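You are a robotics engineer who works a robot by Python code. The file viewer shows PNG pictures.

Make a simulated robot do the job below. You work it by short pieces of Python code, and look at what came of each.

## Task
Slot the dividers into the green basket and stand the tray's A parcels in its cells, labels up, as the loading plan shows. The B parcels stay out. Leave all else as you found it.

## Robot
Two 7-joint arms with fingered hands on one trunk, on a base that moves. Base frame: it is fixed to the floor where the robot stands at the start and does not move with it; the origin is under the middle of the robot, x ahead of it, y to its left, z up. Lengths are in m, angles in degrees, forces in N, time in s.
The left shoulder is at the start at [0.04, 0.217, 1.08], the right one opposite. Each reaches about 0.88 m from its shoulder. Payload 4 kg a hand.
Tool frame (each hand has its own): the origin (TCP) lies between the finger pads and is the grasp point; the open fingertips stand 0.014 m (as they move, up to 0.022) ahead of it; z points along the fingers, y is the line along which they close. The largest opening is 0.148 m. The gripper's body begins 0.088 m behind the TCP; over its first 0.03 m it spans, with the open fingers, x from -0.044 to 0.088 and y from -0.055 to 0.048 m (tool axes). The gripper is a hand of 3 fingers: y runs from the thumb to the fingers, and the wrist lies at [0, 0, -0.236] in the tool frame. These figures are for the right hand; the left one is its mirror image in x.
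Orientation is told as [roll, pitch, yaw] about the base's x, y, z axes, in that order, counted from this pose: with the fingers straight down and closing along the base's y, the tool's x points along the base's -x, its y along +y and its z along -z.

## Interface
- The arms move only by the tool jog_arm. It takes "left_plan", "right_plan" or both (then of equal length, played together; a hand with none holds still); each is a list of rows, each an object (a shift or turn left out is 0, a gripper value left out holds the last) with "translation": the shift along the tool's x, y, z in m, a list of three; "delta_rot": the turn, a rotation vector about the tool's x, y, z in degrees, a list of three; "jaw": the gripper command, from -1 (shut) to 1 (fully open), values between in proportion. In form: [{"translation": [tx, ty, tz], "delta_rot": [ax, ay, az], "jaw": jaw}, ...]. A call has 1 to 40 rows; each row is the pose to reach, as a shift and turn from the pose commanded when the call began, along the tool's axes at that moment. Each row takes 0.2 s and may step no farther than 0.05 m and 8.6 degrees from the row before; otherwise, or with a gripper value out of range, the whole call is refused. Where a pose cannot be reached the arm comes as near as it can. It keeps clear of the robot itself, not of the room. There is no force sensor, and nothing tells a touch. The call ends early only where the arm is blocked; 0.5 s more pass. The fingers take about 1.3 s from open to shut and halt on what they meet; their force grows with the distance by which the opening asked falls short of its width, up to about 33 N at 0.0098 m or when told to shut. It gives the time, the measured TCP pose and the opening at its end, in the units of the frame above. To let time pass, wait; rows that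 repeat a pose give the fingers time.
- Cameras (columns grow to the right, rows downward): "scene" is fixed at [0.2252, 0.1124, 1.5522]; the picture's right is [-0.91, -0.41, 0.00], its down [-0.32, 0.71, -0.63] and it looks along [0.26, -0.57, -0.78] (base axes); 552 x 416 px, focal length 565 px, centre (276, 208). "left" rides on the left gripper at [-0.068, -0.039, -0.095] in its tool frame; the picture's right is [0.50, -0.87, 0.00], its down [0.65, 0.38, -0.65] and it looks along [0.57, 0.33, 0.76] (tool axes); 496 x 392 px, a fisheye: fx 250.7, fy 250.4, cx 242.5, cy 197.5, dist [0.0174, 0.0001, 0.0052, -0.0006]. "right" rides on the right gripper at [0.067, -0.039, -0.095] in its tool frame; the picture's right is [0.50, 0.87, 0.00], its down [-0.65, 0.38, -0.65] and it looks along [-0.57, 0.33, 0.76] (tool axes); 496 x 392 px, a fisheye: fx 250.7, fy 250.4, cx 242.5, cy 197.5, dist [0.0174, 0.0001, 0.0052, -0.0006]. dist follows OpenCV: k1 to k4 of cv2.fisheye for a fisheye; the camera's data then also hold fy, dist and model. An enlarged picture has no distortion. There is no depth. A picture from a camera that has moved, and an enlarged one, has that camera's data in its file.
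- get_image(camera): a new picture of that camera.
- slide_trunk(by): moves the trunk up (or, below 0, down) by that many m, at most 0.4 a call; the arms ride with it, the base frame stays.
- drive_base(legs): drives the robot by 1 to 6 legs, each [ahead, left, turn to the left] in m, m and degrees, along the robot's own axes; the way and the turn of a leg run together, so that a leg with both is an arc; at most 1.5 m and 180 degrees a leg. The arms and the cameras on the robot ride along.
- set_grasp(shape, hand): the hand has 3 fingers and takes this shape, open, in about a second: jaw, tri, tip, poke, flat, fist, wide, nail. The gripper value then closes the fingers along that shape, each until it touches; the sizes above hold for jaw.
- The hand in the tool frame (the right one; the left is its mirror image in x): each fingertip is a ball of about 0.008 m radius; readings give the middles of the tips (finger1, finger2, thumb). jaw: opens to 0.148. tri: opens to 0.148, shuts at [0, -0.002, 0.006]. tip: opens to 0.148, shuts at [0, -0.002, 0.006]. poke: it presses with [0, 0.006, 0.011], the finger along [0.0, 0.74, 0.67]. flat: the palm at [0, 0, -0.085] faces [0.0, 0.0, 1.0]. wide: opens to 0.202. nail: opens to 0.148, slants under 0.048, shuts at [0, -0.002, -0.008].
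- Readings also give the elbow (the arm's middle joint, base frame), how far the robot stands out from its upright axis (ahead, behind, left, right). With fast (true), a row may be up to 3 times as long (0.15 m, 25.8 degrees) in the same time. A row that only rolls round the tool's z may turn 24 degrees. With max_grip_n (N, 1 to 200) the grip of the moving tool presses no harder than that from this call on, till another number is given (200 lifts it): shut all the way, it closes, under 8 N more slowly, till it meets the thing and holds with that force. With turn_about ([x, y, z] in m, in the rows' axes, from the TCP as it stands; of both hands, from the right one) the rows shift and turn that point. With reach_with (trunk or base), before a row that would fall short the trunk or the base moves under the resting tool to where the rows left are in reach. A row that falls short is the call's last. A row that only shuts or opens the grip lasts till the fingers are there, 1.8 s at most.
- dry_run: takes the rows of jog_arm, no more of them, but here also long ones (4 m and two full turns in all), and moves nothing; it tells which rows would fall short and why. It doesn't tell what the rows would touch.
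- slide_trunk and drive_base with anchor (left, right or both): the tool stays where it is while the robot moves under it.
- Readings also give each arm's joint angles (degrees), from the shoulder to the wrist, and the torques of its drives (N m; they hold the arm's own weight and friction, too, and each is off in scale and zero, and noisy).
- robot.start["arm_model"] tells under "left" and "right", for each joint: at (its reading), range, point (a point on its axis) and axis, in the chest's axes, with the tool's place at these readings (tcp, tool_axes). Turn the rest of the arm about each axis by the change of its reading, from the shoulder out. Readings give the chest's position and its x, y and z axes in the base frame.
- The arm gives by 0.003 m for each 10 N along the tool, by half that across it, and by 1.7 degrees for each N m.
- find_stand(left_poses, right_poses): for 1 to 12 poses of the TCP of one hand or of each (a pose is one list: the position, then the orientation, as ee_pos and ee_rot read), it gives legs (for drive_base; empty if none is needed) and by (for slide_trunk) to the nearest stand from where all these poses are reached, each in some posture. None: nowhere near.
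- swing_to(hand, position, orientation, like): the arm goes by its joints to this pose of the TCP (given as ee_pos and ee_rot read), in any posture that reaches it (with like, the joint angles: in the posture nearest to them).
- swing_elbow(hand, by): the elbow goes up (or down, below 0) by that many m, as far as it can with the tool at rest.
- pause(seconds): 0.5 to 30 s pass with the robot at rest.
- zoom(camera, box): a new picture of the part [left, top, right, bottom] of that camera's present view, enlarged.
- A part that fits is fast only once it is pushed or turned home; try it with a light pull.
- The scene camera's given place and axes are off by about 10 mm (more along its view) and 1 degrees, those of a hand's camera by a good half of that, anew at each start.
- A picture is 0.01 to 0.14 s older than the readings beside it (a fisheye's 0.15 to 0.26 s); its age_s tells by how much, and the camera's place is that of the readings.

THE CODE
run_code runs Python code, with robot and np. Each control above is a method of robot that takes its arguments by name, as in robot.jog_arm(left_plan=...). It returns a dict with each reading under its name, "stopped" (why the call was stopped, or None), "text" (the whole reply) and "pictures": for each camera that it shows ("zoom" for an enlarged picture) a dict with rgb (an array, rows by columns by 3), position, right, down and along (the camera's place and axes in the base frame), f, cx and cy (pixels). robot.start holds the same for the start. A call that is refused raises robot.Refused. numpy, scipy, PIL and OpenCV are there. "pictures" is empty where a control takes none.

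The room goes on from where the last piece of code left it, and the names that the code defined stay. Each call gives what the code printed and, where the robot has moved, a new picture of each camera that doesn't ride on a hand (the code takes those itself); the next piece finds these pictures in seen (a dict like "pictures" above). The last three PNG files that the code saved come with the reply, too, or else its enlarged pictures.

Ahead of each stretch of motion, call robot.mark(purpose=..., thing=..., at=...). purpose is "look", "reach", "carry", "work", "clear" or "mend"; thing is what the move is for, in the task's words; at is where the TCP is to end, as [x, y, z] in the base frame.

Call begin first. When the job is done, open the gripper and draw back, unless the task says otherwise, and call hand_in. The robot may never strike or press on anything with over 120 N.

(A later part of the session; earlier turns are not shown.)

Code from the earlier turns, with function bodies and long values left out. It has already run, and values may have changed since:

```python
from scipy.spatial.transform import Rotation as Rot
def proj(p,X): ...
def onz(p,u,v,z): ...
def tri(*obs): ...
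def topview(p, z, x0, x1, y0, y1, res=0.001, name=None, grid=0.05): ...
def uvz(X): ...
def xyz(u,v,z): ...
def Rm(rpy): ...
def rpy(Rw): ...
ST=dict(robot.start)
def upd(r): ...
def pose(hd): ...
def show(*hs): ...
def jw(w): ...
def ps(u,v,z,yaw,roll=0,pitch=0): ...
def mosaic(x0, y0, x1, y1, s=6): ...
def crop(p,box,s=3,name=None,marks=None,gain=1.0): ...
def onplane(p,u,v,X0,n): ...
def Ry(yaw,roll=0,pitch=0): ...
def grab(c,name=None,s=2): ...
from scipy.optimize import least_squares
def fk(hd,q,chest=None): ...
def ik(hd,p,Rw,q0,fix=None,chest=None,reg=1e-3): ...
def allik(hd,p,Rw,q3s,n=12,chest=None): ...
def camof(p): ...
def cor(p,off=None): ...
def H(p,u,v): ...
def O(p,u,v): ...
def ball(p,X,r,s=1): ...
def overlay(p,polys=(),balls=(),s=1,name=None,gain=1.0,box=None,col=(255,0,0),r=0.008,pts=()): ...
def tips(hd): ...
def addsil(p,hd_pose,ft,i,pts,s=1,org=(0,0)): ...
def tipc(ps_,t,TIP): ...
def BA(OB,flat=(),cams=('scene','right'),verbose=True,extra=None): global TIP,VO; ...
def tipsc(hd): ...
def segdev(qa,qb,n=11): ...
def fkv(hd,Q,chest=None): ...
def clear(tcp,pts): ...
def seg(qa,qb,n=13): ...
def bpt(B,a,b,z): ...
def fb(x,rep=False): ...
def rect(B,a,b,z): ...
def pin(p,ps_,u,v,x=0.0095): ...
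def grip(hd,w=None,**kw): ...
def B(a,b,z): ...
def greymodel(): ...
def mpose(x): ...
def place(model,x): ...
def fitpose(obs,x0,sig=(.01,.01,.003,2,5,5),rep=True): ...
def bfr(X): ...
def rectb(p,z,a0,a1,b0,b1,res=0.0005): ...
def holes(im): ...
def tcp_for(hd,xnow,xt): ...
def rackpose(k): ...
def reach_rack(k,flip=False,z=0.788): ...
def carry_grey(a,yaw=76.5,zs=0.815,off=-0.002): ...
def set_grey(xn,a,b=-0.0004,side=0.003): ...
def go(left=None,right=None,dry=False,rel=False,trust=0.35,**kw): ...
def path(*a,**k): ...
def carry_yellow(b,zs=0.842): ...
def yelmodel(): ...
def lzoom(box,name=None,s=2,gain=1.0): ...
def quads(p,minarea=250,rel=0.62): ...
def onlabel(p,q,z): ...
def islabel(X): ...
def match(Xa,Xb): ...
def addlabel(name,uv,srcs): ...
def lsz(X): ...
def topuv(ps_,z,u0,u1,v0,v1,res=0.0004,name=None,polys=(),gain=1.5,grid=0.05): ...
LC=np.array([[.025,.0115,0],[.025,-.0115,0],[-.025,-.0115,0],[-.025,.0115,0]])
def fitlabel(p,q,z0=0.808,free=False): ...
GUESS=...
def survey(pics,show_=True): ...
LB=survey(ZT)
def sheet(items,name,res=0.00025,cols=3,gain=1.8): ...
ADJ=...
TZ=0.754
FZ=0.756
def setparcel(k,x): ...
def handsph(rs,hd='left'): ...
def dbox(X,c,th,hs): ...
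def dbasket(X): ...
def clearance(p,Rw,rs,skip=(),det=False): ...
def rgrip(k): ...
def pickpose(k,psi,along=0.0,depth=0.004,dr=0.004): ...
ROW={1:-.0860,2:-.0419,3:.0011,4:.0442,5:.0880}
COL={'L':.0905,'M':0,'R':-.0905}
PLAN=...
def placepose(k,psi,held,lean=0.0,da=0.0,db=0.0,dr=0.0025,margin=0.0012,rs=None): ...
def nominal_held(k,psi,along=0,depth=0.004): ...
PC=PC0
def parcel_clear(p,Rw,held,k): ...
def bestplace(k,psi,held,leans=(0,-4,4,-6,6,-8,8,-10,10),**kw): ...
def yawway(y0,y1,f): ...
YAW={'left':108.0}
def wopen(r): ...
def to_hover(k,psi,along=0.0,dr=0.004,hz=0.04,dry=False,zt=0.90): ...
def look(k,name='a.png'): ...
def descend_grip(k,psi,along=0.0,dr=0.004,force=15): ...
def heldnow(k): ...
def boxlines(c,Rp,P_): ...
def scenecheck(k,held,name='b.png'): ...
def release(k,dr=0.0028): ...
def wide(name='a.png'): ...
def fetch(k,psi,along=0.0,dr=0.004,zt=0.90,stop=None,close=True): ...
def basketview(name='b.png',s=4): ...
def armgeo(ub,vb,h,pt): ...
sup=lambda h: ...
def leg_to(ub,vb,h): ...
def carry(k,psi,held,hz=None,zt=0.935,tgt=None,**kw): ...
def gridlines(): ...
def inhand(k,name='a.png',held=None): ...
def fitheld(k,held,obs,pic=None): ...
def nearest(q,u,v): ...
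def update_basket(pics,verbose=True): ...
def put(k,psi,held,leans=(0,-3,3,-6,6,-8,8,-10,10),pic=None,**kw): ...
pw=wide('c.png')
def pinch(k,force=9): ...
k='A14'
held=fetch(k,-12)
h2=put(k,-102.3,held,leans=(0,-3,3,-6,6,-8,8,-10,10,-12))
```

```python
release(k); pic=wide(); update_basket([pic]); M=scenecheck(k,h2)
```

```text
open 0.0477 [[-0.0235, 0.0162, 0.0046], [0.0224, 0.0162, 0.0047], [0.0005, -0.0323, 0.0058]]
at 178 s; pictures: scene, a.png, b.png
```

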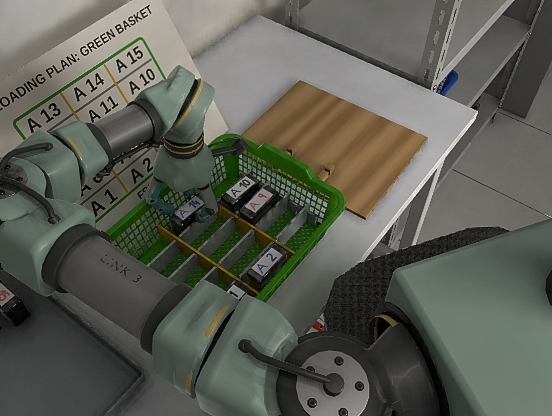

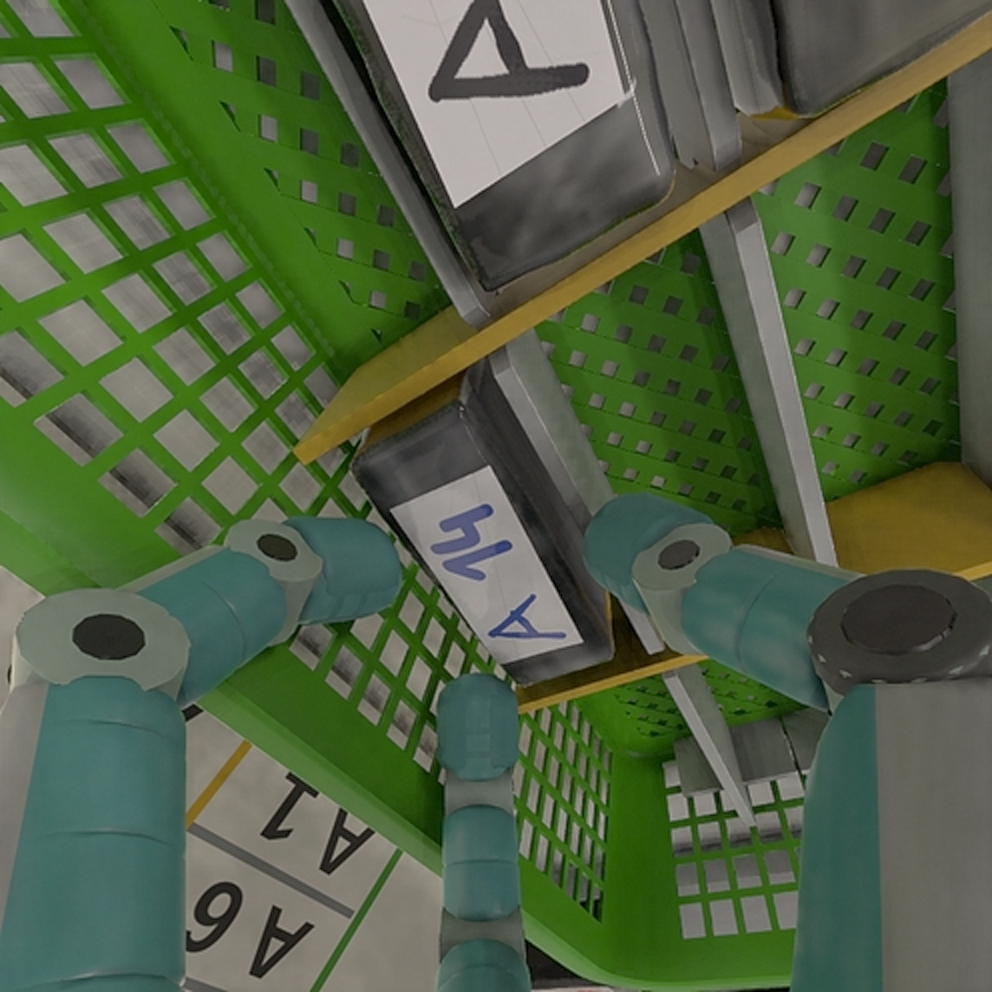

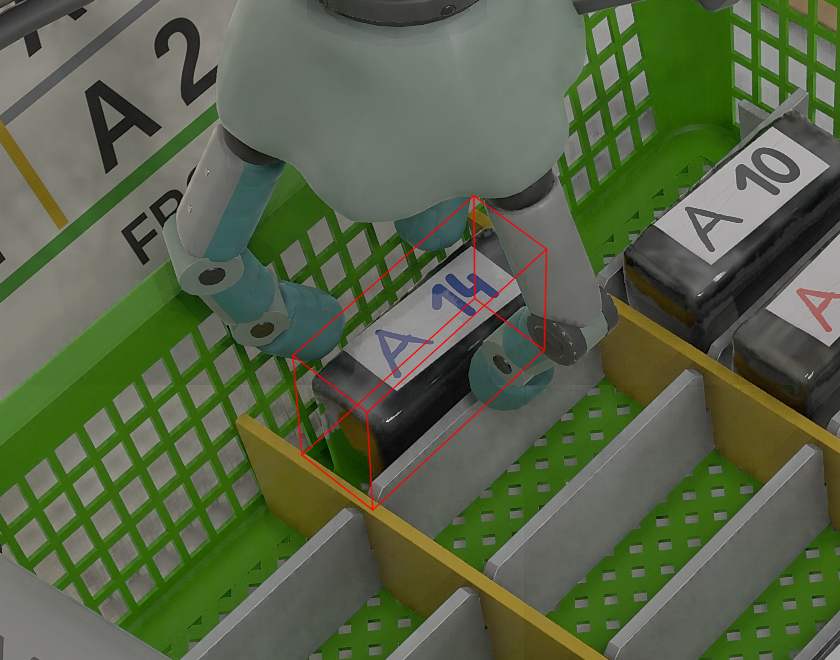

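```python
import copy,io,contextlib
def nomheld(k,flip=False):
    return np.array([0,-0.0085,-0.005]),np.array([[-1.,0,0],[0,1,0],[0,0,-1]])
def simorder(order):
    sv=copy.deepcopy(PC)
    try:
        for kk in order:
            for psi in(-102.3,77.7):
                try: bestplace(kk,psi,nomheld(kk),leans=(0,-4,4,-8,8,-12,12))
                except Exception as e: print(kk,psi,'fail',e)
            PC[kk].update(c=B(ROW[int(PLAN[kk][0])],COL[PLAN[kk][1]],FZ+PC[kk]['H']),th=77.7,where='basket')
    finally:
        for kk in sv: PC[kk]=sv[kk]
simorder(['A5','A6','A11','A3','A4','A13','A12','A15','A7','A8'])
```

```text
A5 place lean 8 da 0 drop 0.007 parcel clear 0.0034 [('A2', 0.0013), ('grey', 0.0054), ('yellow', 0.0103)]
A5 place lean 8 da 0 drop 0.0065 parcel clear 0.0034 [('A2', 0.0013), ('grey', 0.0051), ('yellow', 0.0152)]
A6 place lean 8 da 0 drop 0.009 parcel clear 0.0038 [('A1', 0.0013), ('basket', 0.0053), ('grey', 0.0053)]
A6 place lean 8 da 0 drop 0.009 parcel clear 0.0038 [('A1', 0.0014), ('grey', 0.0053), ('A5', 0.014)]
A11 place lean -8 da 0 drop 0.0075 parcel clear 0.0039 [('A14', 0.0013), ('grey', 0.004), ('yellow', 0.0149)]
A11 place lean -8 da 0 drop 0.0075 parcel clear 0.0039 [('A14', 0.0013), ('grey', 0.0039), ('yellow', 0.0098)]
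A3 place lean 8 da 0 drop 0.002 parcel clear 0.004 [('basket', 0.0014), ('grey', 0.003), ('yellow', 0.0065)]
A3 place lean 8 da 0 drop 0.001 parcel clear 0.004 [('grey', 0.0022), ('basket', 0.0026), ('yellow', 0.0112)]
A4 place lean 4 da 0 drop 0.019 parcel clear 0.004 [('A3', 0.0013), ('A9', 0.0016), ('basket', 0.0098)]
A4 place lean 4 da 0 drop 0.019 parcel clear 0.004 [('A9', 0.0015), ('A3', 0.0015), ('A5', 0.0173)]
A13 place lean -8 da 0 drop 0.0095 parcel clear 0.005 [('basket', 0.0012), ('grey', 0.0072), ('yellow', 0.0162)]
A13 place lean -8 da -0.0015 drop 0.006 parcel clear 0.0031 [('basket', 0.0013), ('grey', 0.0047), ('yellow', 0.0075)]
A12 place lean -8 da 0 drop 0.007 parcel clear 0.0038 [('A13', 0.0015), ('grey', 0.0088), ('A11', 0.0158)]
A12 place lean -8 da 0 drop 0.007 parcel clear 0.0038 [('A13', 0.0014), ('basket', 0.0056), ('grey', 0.0088)]
A15 place lean -4 da -0.0015 drop 0.0265 parcel clear 0.0047 [('basket', 0.0012), ('A10', 0.0022), ('grey', 0.0211)]
A15 place lean -8 da 0 drop 0.027 parcel clear 0.0048 [('A10', 0.0016), ('basket', 0.0018), ('A11', 0.017)]
A7 place lean -4 da 0 drop 0.021 parcel clear 0.0045 [('A12', 0.0012), ('A6', 0.0017), ('basket', 0.0127)]
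A7 place lean 0 da 0 drop 0.025 parcel clear 0.0045 [('A12', 0.0015), ('A6', 0.007), ('basket', 0.0131)]
A8 place lean 0 da 0 drop 0.021 parcel clear 0.0064 [('A5', 0.0013), ('A11', 0.0032), ('A12', 0.0152)]
A8 place lean 0 da 0 drop 0.021 parcel clear 0.0064 [('A5', 0.0013), ('A11', 0.0032), ('A4', 0.0154)]
at 178 s; pictures: none, as the robot has not moved
```

```python
k='A5'; held=fetch(k,-62)
if held is not None and 0.033<ST['left_gripper_width']<0.043:
    pic=inhand(k,'c.png',held)
    tgt=carry(k,-102.3,held)
    pic=inhand(k,'a.png',held); M=scenecheck(k,held)
else: wide()
```

```text
A5 pick clearance [('A6', 0.0023), ('B7', 0.0621), ('A4', 0.1041)]
every row is in reach
left xyz [0.6322, 0.0968, 0.806] uvz [0.5971 0.2293 0.806 ] rot [0.0, 0.0, -61.8] w 0.0514 q [105.7, 114.4, -104.9, 115.5, -132.9, 112.5, -142.2] elbow [0.351  0.3596 1.0375]
t 182.6 stopped None base [0.0825, -0.1722, -44.5] chest [0.0799, -0.1772, 1.0778]
pick error uvz [-0.0002  0.0022 -0.0018]
width 0.0435 [[-0.0201, 0.0126, 0.0052], [0.021, 0.0141, 0.0046], [0.0, -0.0316, 0.0051]]
held [-0.0018 -0.0103 -0.0062] from tips y -0.0097 gap 0.0288
at 184 s; pictures: scene, a.png
```

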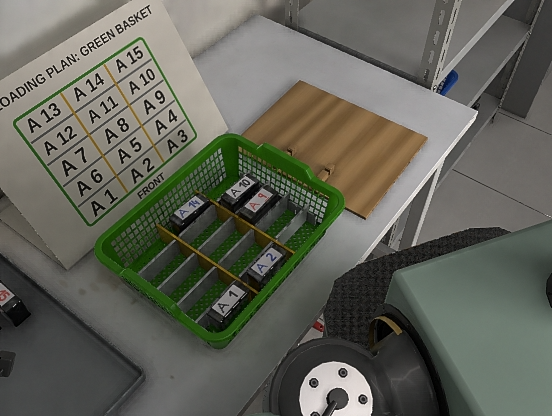

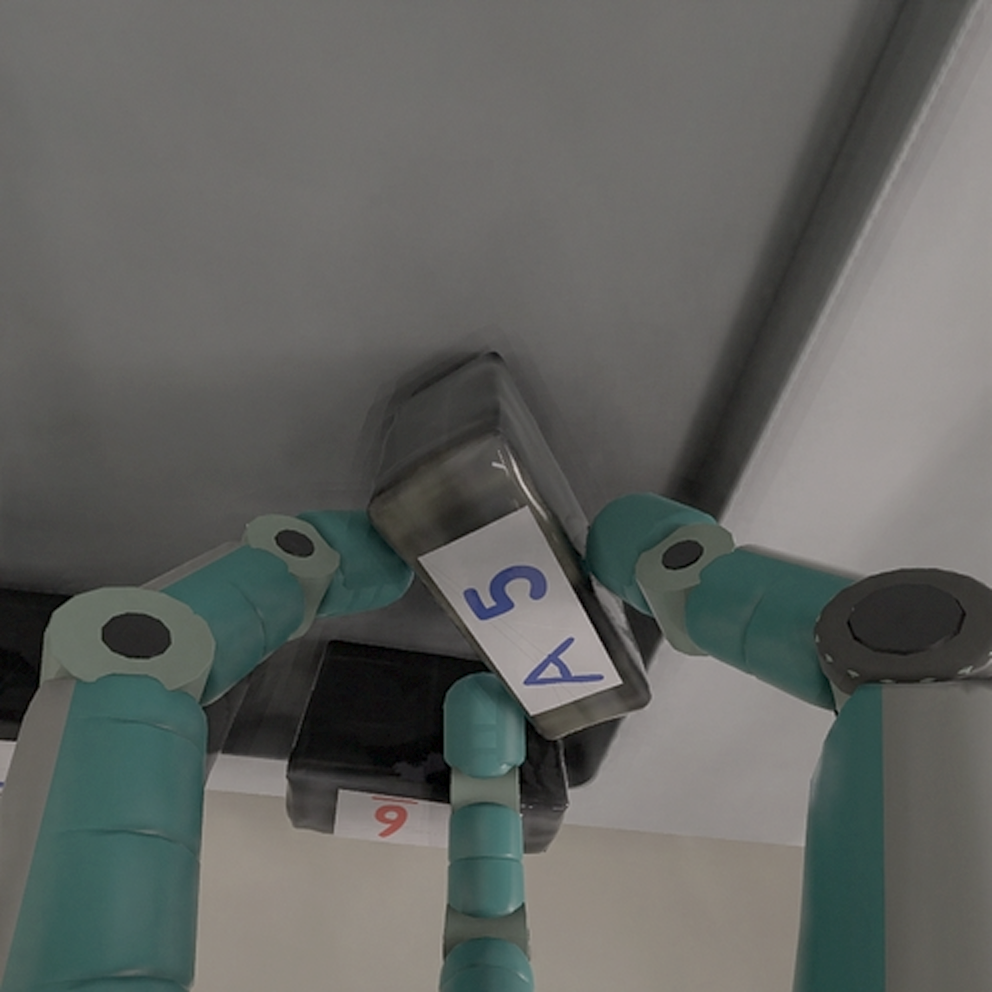

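```python
picA6=[lzoom([150,170,330,290]),lzoom([90,20,400,300])]
tgt=carry(k,-102.3,held)
pic=inhand(k,'a.png',held); M=scenecheck(k,held)
```

```text
A5 place lean 8 da 0 drop 0.007 parcel clear 0.0034 [('A2', 0.0013), ('grey', 0.0047), ('yellow', 0.0079)]
every row is in reach
left xyz [0.5125, -0.3326, 0.8692] uvz [ 0.5716 -0.2158  0.8692] rot [-8.1, -0.1, -102.2] w 0.0384 q [83.7, 45.8, -77.0, 115.0, -123.8, 120.6, -118.9] elbow [0.6226 0.062  1.0597]
t 187.7 stopped None base [0.0825, -0.1722, -44.5] chest [0.0809, -0.1783, 1.0817]
[[-0.0145, 0.0116, 0.0042], [0.0138, 0.0109, 0.0034], [-0.0003, -0.032, 0.006]]
at 188 s; pictures: scene, a.png, b.png
```

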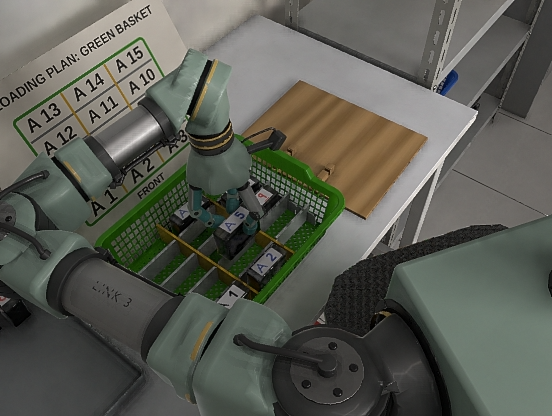

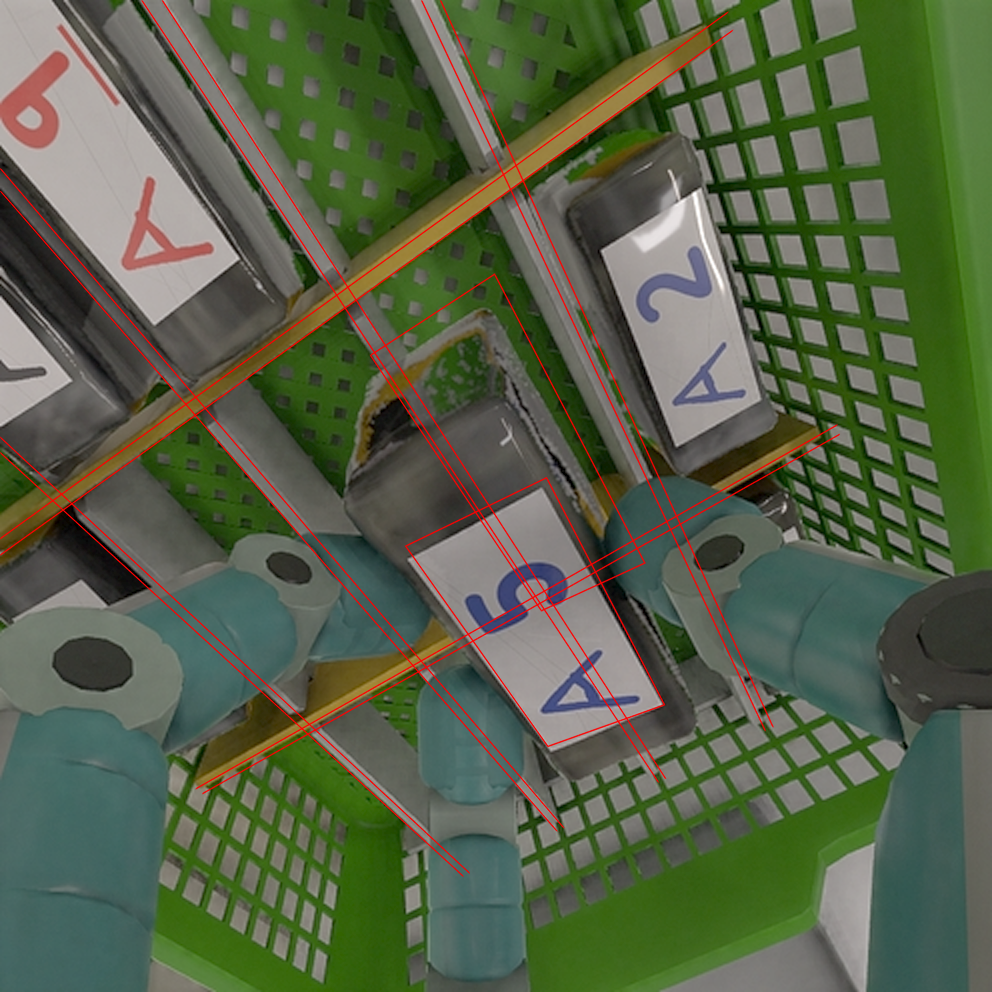

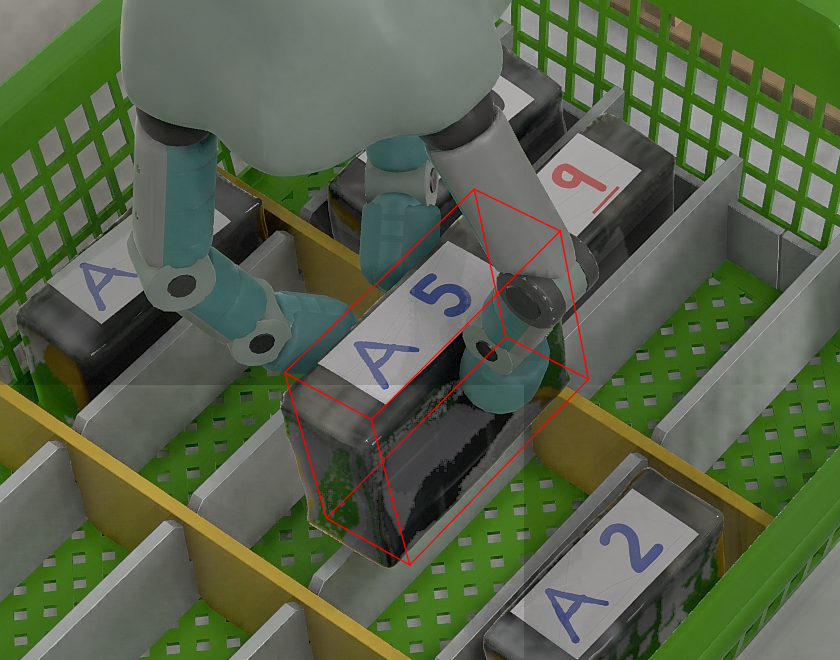

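```python
h2=fitheld(k,held,[],pic); inhand(k,'a.png',h2); M=scenecheck(k,h2)
```

```text
label found
held change [ 0.0023  0.001   0.0013 -3.359  -0.1552 -1.0156] rms 0.34
at 188 s; pictures: a.png, b.png
```

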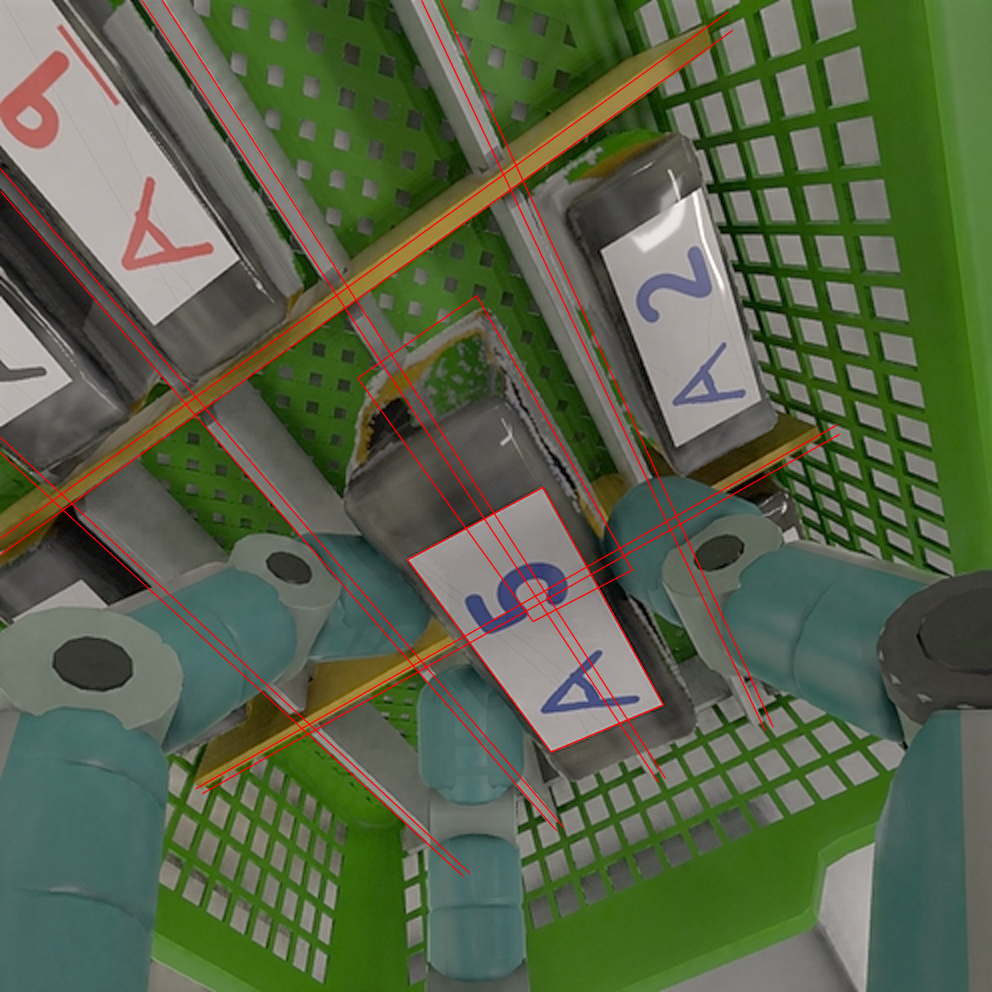

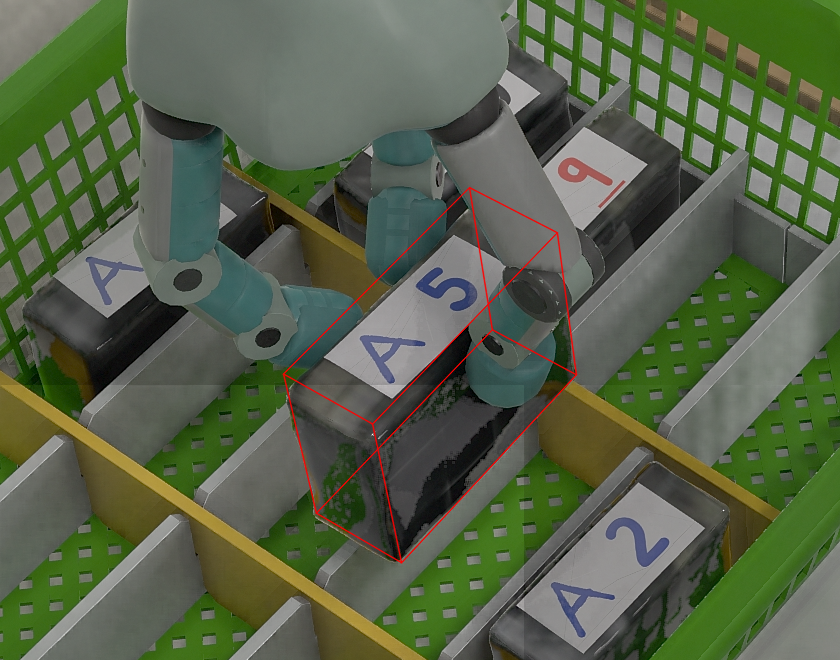

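```python
def put2(k,psi,held,leans=(0,-3,3,-6,6,-8,8,-10,10),**kw):
    pic=lzoom([110,30,380,290]); update_basket([pic]); h2=fitheld(k,held,[],pic)
    if np.allclose(h2[0],held[0],atol=1e-6): print('NO LABEL FIT'); return None
    p,Rw=bestplace(k,psi,h2,leans=leans,**kw); p0,_=pose('left'); ax=(Rw@h2[1])[:,2]
    hz=min((p0[2]-p[2])-0.004,0.046)
    ent=p+np.array([ax[0],ax[1],0])*hz*0.5+[0,0,hz]
    r=go(left=[(ent,Rw,None,0.008),(p,None,None,0.014)]); e=bfr(pose('left')[0])-bfr(p); print('place error',e,ST['left_fingertips'])
    pic=lzoom([110,30,380,290]); h3=fitheld(k,h2,[],pic); d=np.linalg.norm(h3[0]-h2[0]); a=np.degrees(Rot.from_matrix(h3[1]@h2[1].T).magnitude())
    ok=(not r['stopped']) and np.linalg.norm(e)<0.0035 and d<0.004 and a<4.5
    print('ok' if ok else 'CHECK',round(d,4),round(a,1)); return h3,ok
res=put2(k,-102.3,held)
if res and res[1]:
    release(k); pic=wide(); update_basket([pic])
M=scenecheck(k,res[0] if res else held)
```

```text
label found
held change [ 0.0022  0.001   0.0012 -3.3135 -0.1862 -1.0108] rms 0.34
A5 place lean 6 da 0 drop 0.008 parcel clear 0.0038 [('A2', 0.0014), ('grey', 0.0047), ('yellow', 0.0098)]
place error [-0.0007 -0.0009  0.0017] [[-0.0145, 0.0116, 0.0042], [0.0138, 0.0109, 0.0034], [-0.0003, -0.032, 0.006]]
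label found
held change [ 0.0009  0.0012  0.0013 -0.2714  0.3126 -0.0108] rms 0.21
ok 0.002 0.4
open 0.0505 [[-0.0298, 0.0168, 0.0061], [0.0309, 0.0168, 0.006], [0.0002, -0.0328, 0.0062]]
seen A5 [-0.0433 -0.0009  0.8093] cell -0.0419 0 H 0.0578
at 190 s; pictures: scene, a.png, b.png
```

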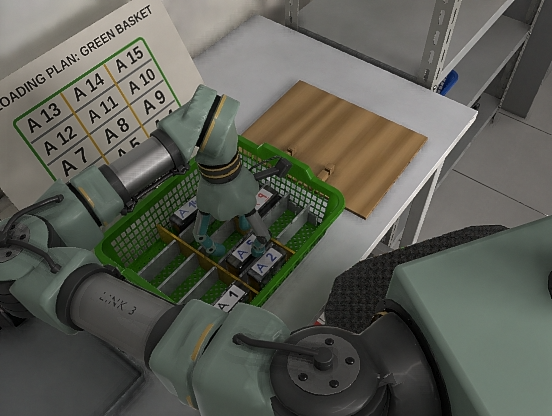

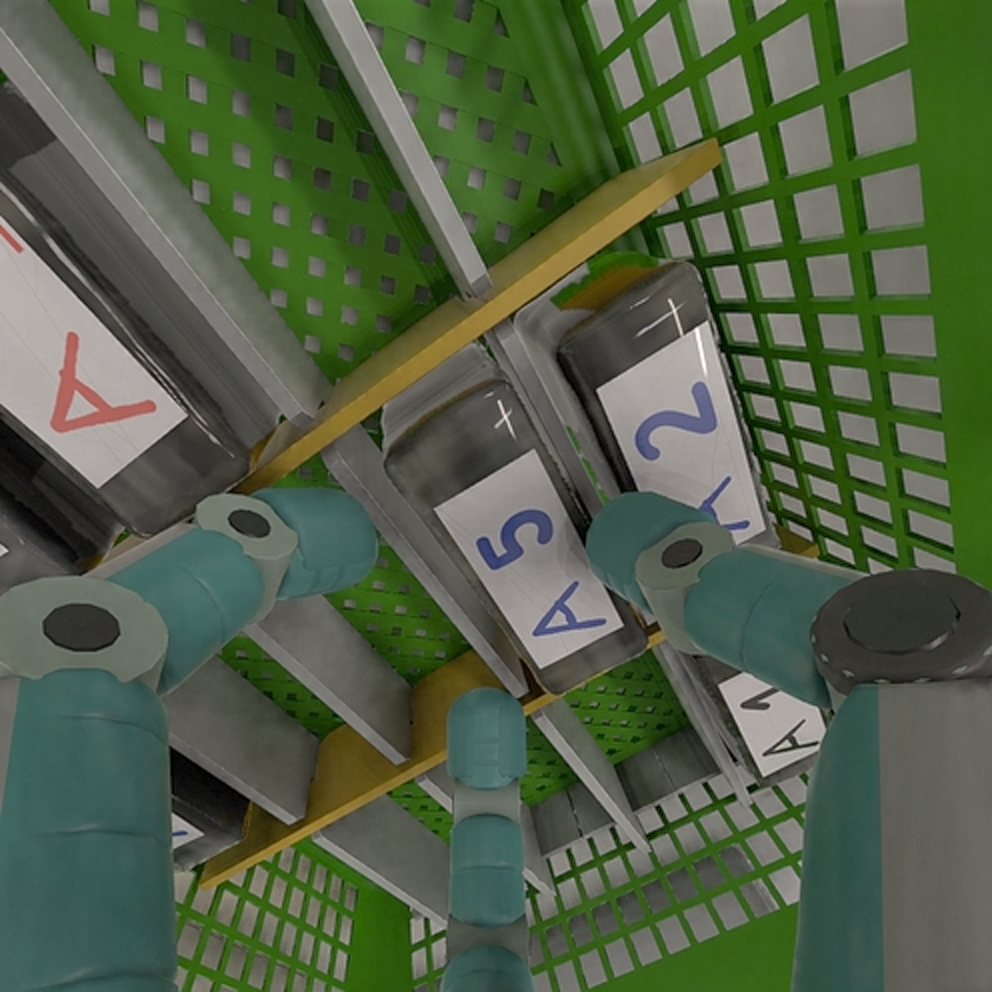

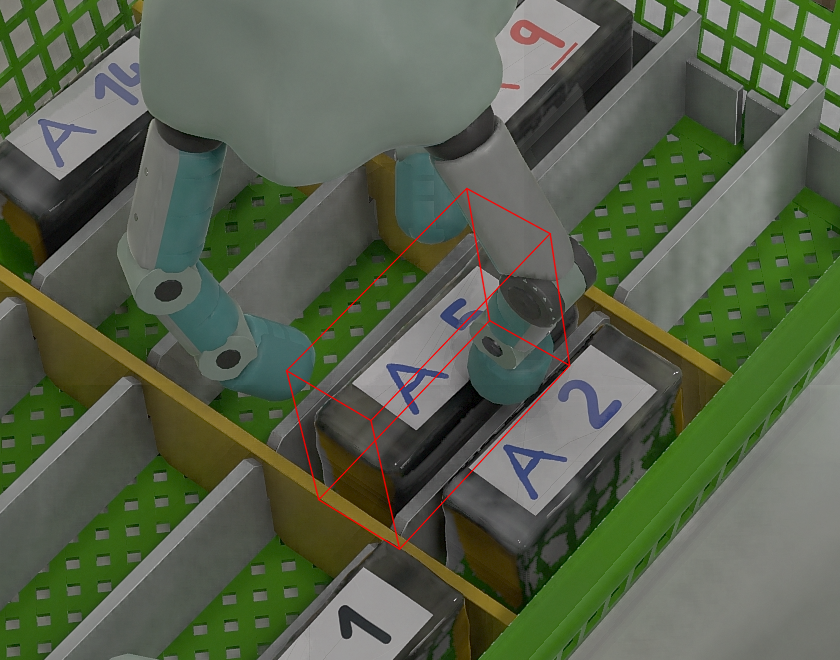

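```python
def boxof(kk): 
    P_=PC[kk]; return boxlines(P_['c'],Rot.from_euler('z',P_['th'],degrees=True).as_matrix(),P_)
overlay(picA6[0],s=2,name='a.png',gain=2.2,polys=boxof('A6'))
print(picA6[0]['rgb'].shape)
```

```text
(496, 496, 3)
at 190 s; pictures: a.png
```

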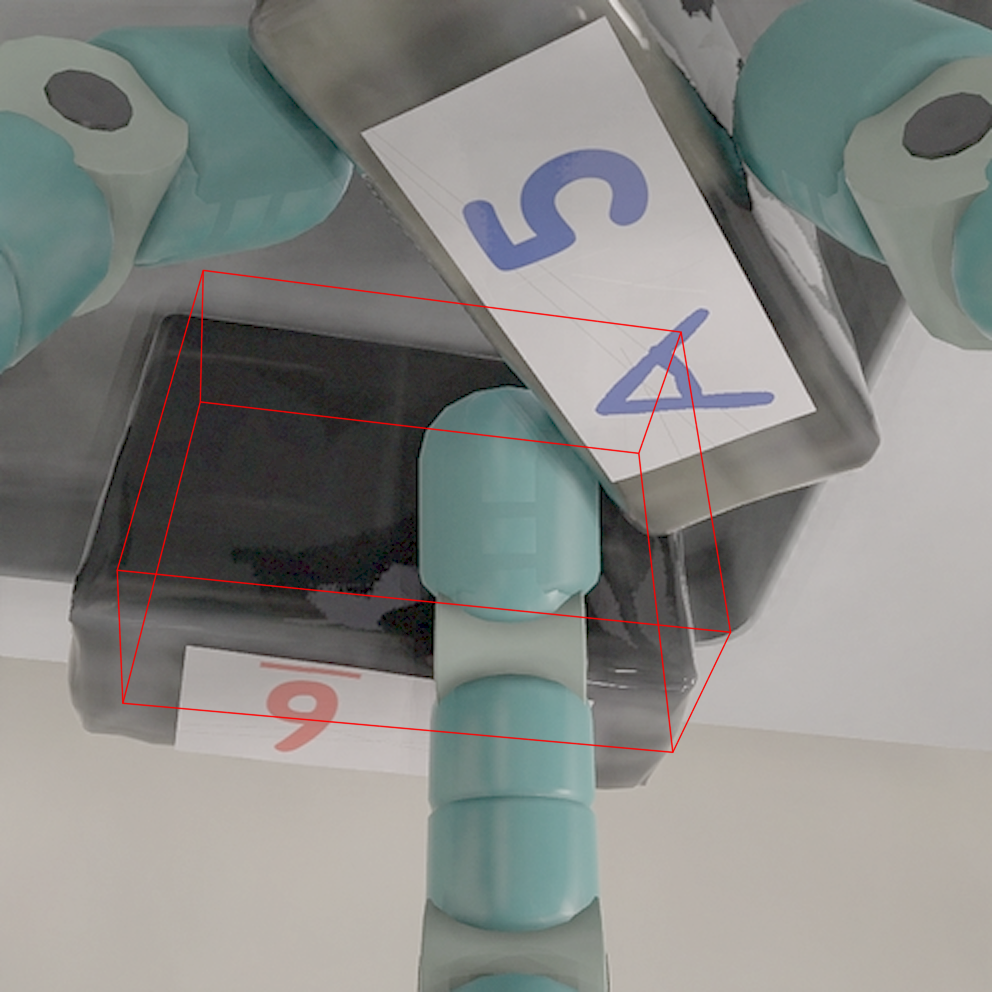

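```python
print(LC,TZ)
q=cor(picA6[0])
obs=np.array([[186,646],[175,750],[592,702]])/2
def fA6(x):
    Rr=Rot.from_euler('z',x[3],degrees=True).as_matrix(); l=LC@Rr.T+x[:3]; pr=proj(q,l)
    r=[]
    for o in obs: r+=list(pr[np.linalg.norm(pr-o,axis=1).argmin()]-o)
    return np.r_[r,(x[2]-0.811)/0.004]
g=PC['A6']; s=least_squares(fA6,np.r_[g['c']+xyz(0.005,0.008,0),g['th']],x_scale=[.001]*3+[1]); print(uvz(s.x[:3]),s.x[3],s.fun)
PC['A6'].update(c=s.x[:3].copy(),th=s.x[3],H=s.x[2]-TZ)
overlay(picA6[0],s=2,name='a.png',gain=2.2,polys=boxof('A6'))
```

```text
[[ 0.025   0.0115  0.    ]
 [ 0.025  -0.0115  0.    ]
 [-0.025  -0.0115  0.    ]
 [-0.025   0.0115  0.    ]] 0.754
[0.6049 0.2988 0.8142] -15.983042053725331 [ 0.4597  0.8422 -0.5705 -0.4579  0.0634 -0.4793  0.7995]
at 190 s; pictures: a.png
```

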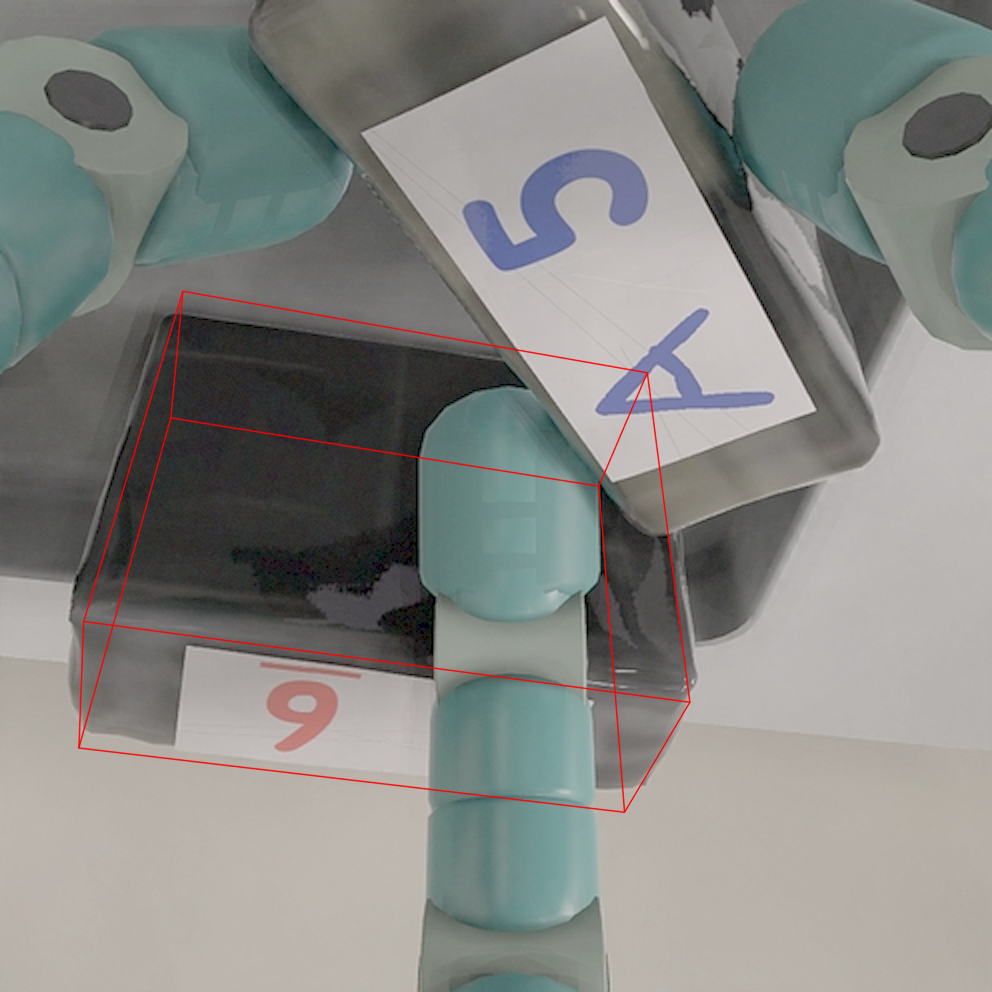

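```python
PC['A6'].update(c=xyz(0.605,0.3005,0.812),th=-14.5,H=0.058,L=0.076,W=0.029)
GUESS['A6']=np.array([0.605,0.30])
k='A6'; fetch(k,-12,stop=0.028,dr=0.005); res,pics=look(k)
```

```text
A6 pick clearance [('B7', 0.0274), ('A4', 0.1088), ('A11', 0.1166)]
every row is in reach
left xyz [0.6575, 0.1734, 0.8356] uvz [0.6055 0.3095 0.8356] rot [-0.2, 0.0, -14.6] w 0.0521 q [87.0, 116.6, -90.1, 102.1, -122.2, 105.0, -107.6] elbow [0.3297 0.3689 1.0859]
t 194.2 stopped None base [0.0825, -0.1722, -44.5] chest [0.0803, -0.1761, 1.0795]
pick error uvz [ 0.0001 -0.0001  0.0276]
A6 [0.6034 0.2984 0.8114] -15.2 0.44 2 [0.8114 0.8118]
B7 [0.7075 0.293  0.8103] -8.3 0.11 1 [0.8103]
at 194 s; pictures: scene, a.png
```

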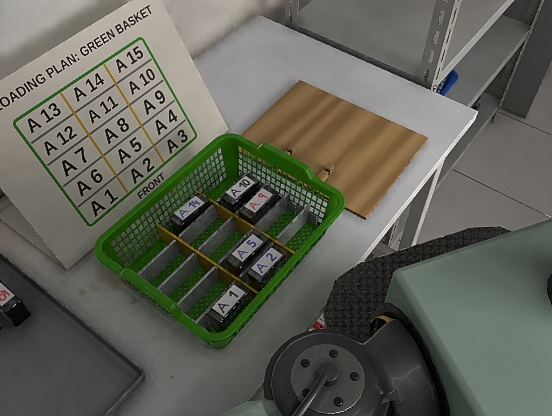

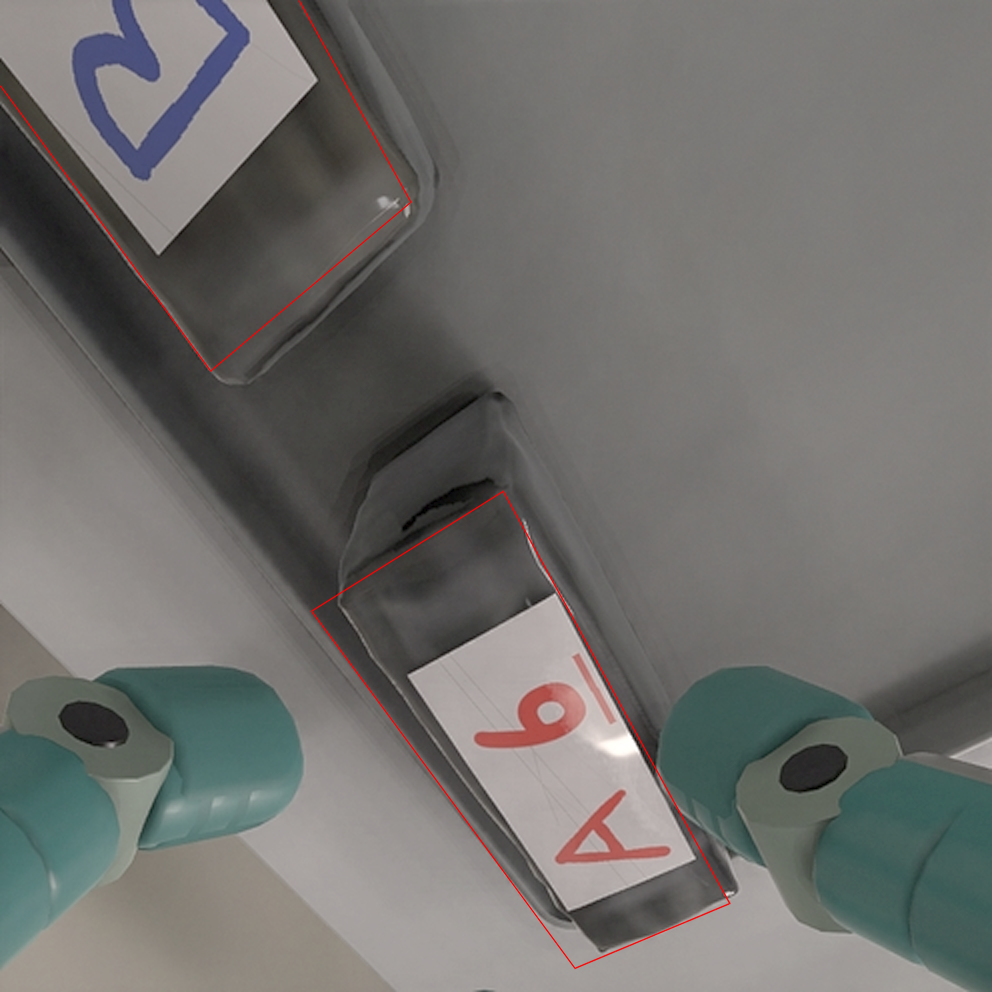

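```python
def adjfrom(pic,pts,x,zoff=0.001):
    q=cor(pic); X=onlabel(pic,np.array(pts,float),x[2]-zoff); th=x[3]; d=np.array([np.cos(th),np.sin(th)]); n=np.array([-d[1],d[0]])
    return np.c_[(X[:,:2]-x[:2])@d,(X[:,:2]-x[:2])@n]
print(adjfrom(pics[0],np.array([[340,597],[500,487],[737,893],[603,951]])/2,res['A6'][0]))
ADJ['A6']=(0.001,-0.0003,1.0,0.074,0.027)
setparcel('A6',res['A6'][0]); setparcel('B7',res['B7'][0]); LB['A6']=res['A6']; LB['B7']=res['B7']
overlay(pics[0],s=2,name='a.png',gain=1.5,polys=boxof('A6'))
```

```text
[[ 0.0386  0.0134]
 [ 0.0399 -0.0116]
 [-0.0361 -0.0145]
 [-0.0368  0.0106]]
at 194 s; pictures: a.png
```

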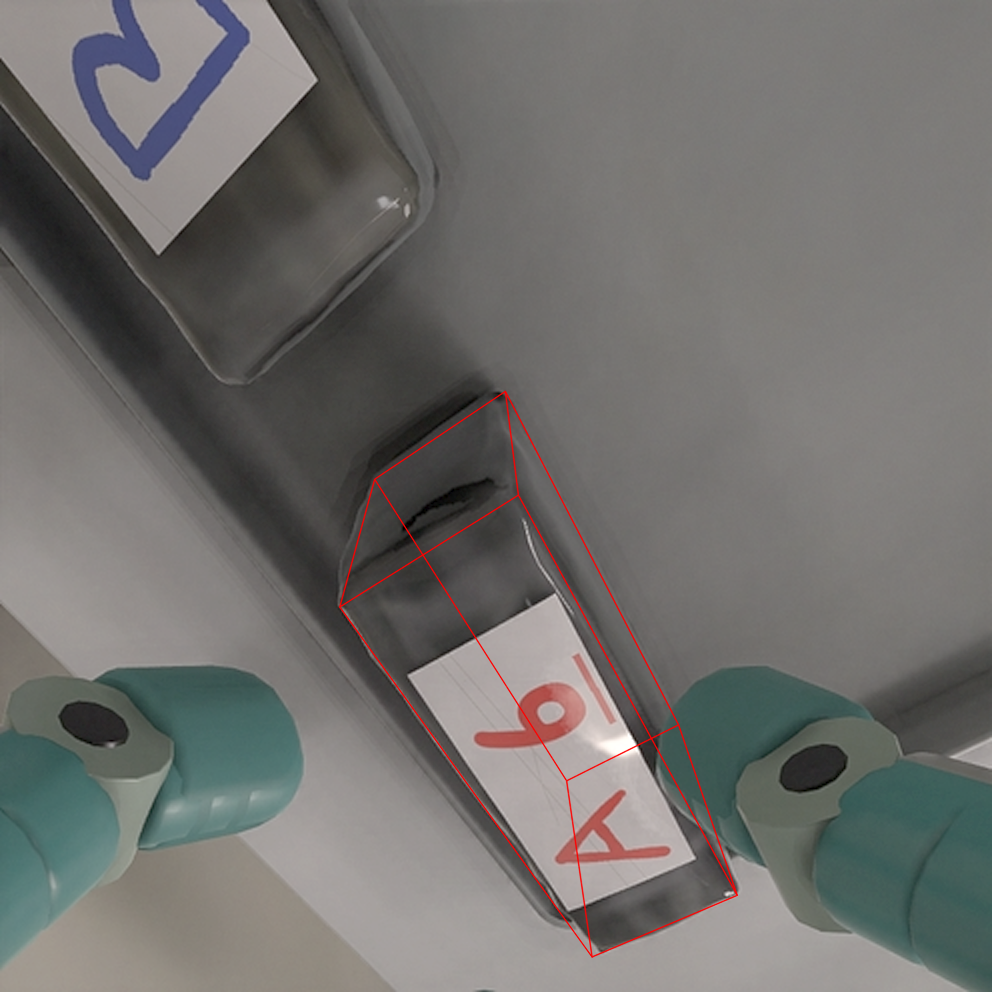

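```python
ADJ['A6']=(0.0012,-0.0004,1.8,0.075,0.027); setparcel('A6',res['A6'][0])
def finish_pick(k,psi,dr=0.005):
    p,Rw,y,r=pickpose(k,psi,dr=dr); print('clearance',clearance(p,Rw,r,(k,),True))
    go(left=[(p+[0,0,0.016],Rw,None,0.012),(p,None,None,0.010)]); YAW['left']=y; e=pose('left')[0]-p; print('pick error',uvz(e))
    return pinch(k) if np.linalg.norm(e)<0.004 else None
held=finish_pick(k,-12)
if held is not None and 0.033<ST['left_gripper_width']<0.046:
    tgt=carry(k,-102.3,held)
    pic=lzoom([110,30,380,290]); h2=fitheld(k,held,[],pic); inhand(k,'a.png',h2); M=scenecheck(k,h2)
else: wide()
```

```text
clearance [('B7', 0.0267), ('A4', 0.1079), ('A11', 0.1173)]
pick error [0.0001 0.0001 0.0005]
width 0.0373 [[-0.0141, 0.0111, 0.0032], [0.0143, 0.0122, 0.0033], [0.0, -0.0293, 0.0061]]
held [ 0.0015 -0.0091 -0.0053] from tips y -0.0094 gap 0.0248
A6 place lean 8 da 0 drop 0.005 parcel clear 0.0036 [('A1', 0.0012), ('grey', 0.003), ('yellow', 0.0054)]
every row is in reach
left xyz [0.5278, -0.2467, 0.869] uvz [ 0.5682 -0.1286  0.869 ] rot [-8.2, 0.0, -102.3] w 0.0373 q [70.2, 57.5, -60.8, 124.3, -132.4, 132.5, -130.2] elbow [0.5981 0.1417 1.027 ]
t 201.9 stopped None base [0.0825, -0.1722, -44.5] chest [0.0803, -0.1785, 1.0858]
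[[-0.0129, 0.0118, 0.003], [0.0134, 0.0119, 0.0033], [0.0, -0.0293, 0.0061]]
label found
held change [-0.0004  0.0028 -0.0012 -3.4652 -0.3319  0.2681] rms 0.36
at 202 s; pictures: scene, a.png, b.png
```

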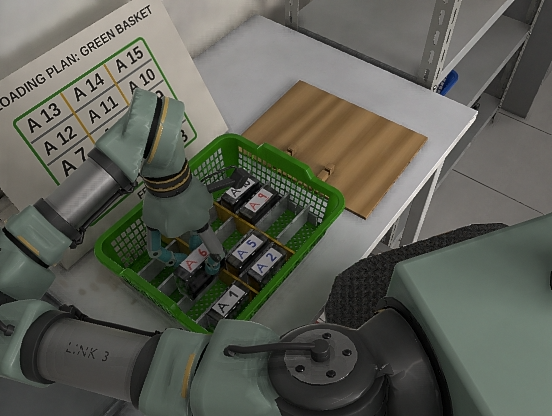

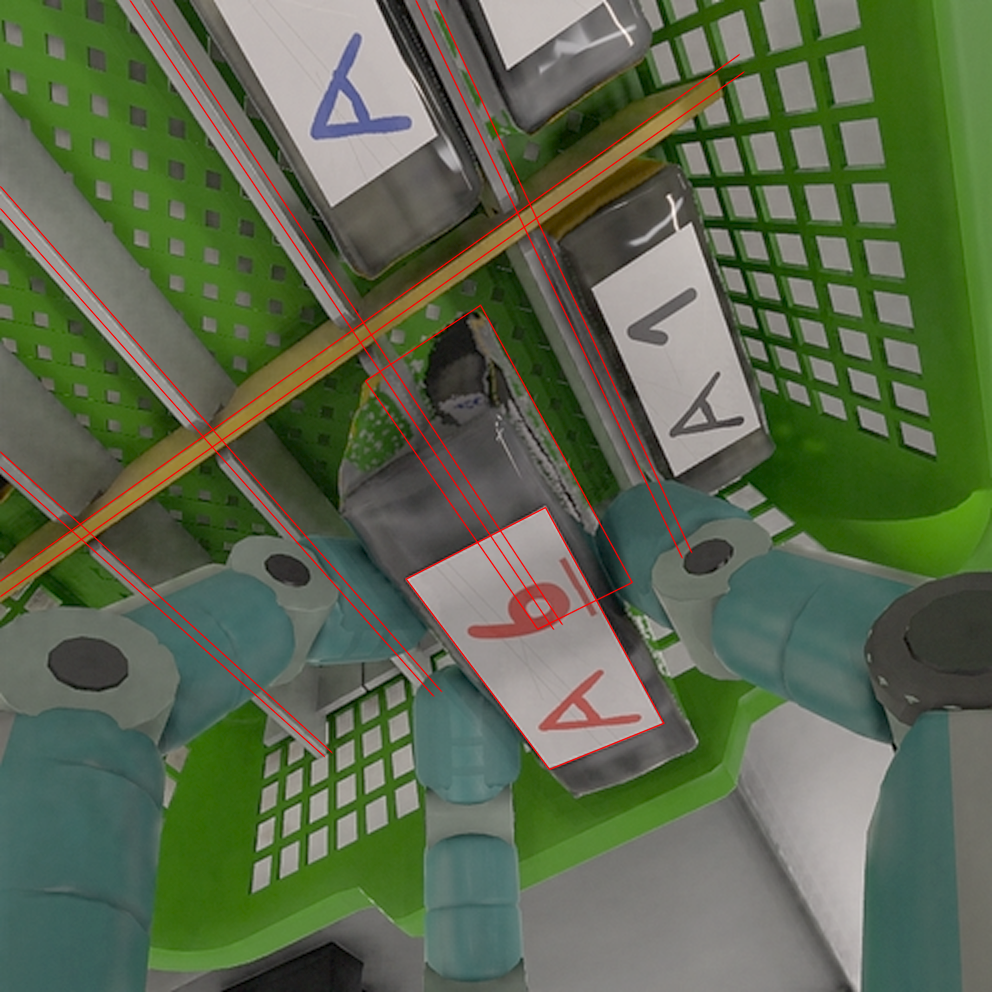

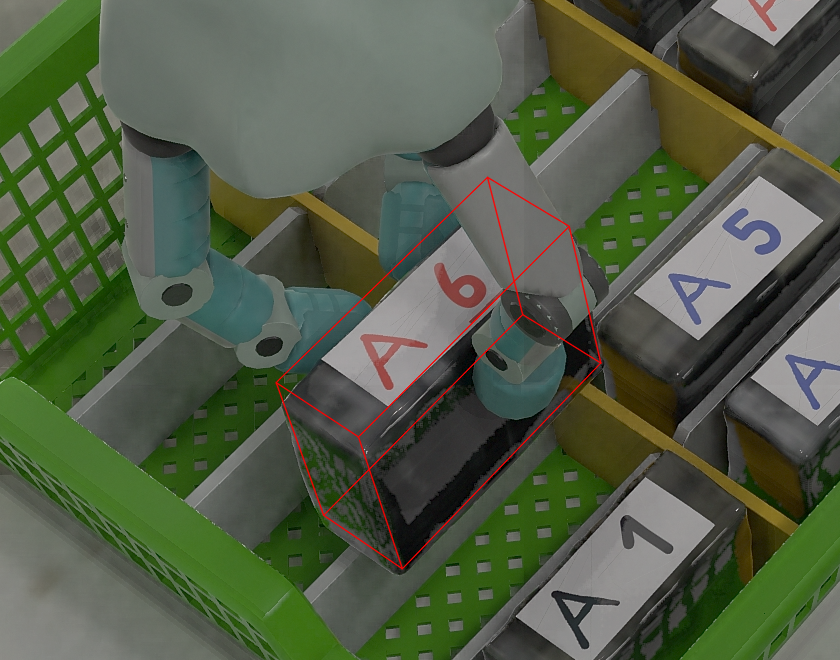

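```python
res=put2(k,-102.3,held,leans=(0,-3,3,-5,5,-7,7))
if res and res[1]:
    release(k,dr=0.003); pic=wide(); update_basket([pic])
M=scenecheck(k,res[0] if res else held)
```

```text
seen A1 [-0.0791  0.0892  0.8057] cell -0.086 0.0905 H 0.0538
label found
held change [-0.0004  0.0028 -0.0012 -3.2525 -0.3792  0.2693] rms 0.36
A6 place lean 0 da 0 drop 0.017 parcel clear 0.0045 [('A1', 0.0013), ('basket', 0.0095), ('grey', 0.012)]
place error [ 0.0004 -0.0007 -0.0019] [[-0.0129, 0.0118, 0.003], [0.0134, 0.0119, 0.0033], [0.0, -0.0293, 0.0061]]
label found
held change [ 0.0007 -0.001  -0.0015 -0.1082 -0.0389 -0.0759] rms 0.24
ok 0.0019 0.1
open 0.0474 [[-0.0279, 0.0166, 0.0055], [0.0274, 0.0158, 0.0062], [-0.0003, -0.0319, 0.0053]]
seen A6 [-0.0425  0.0902  0.8135] cell -0.0419 0.0905 H 0.0574
at 205 s; pictures: scene, a.png, b.png
```

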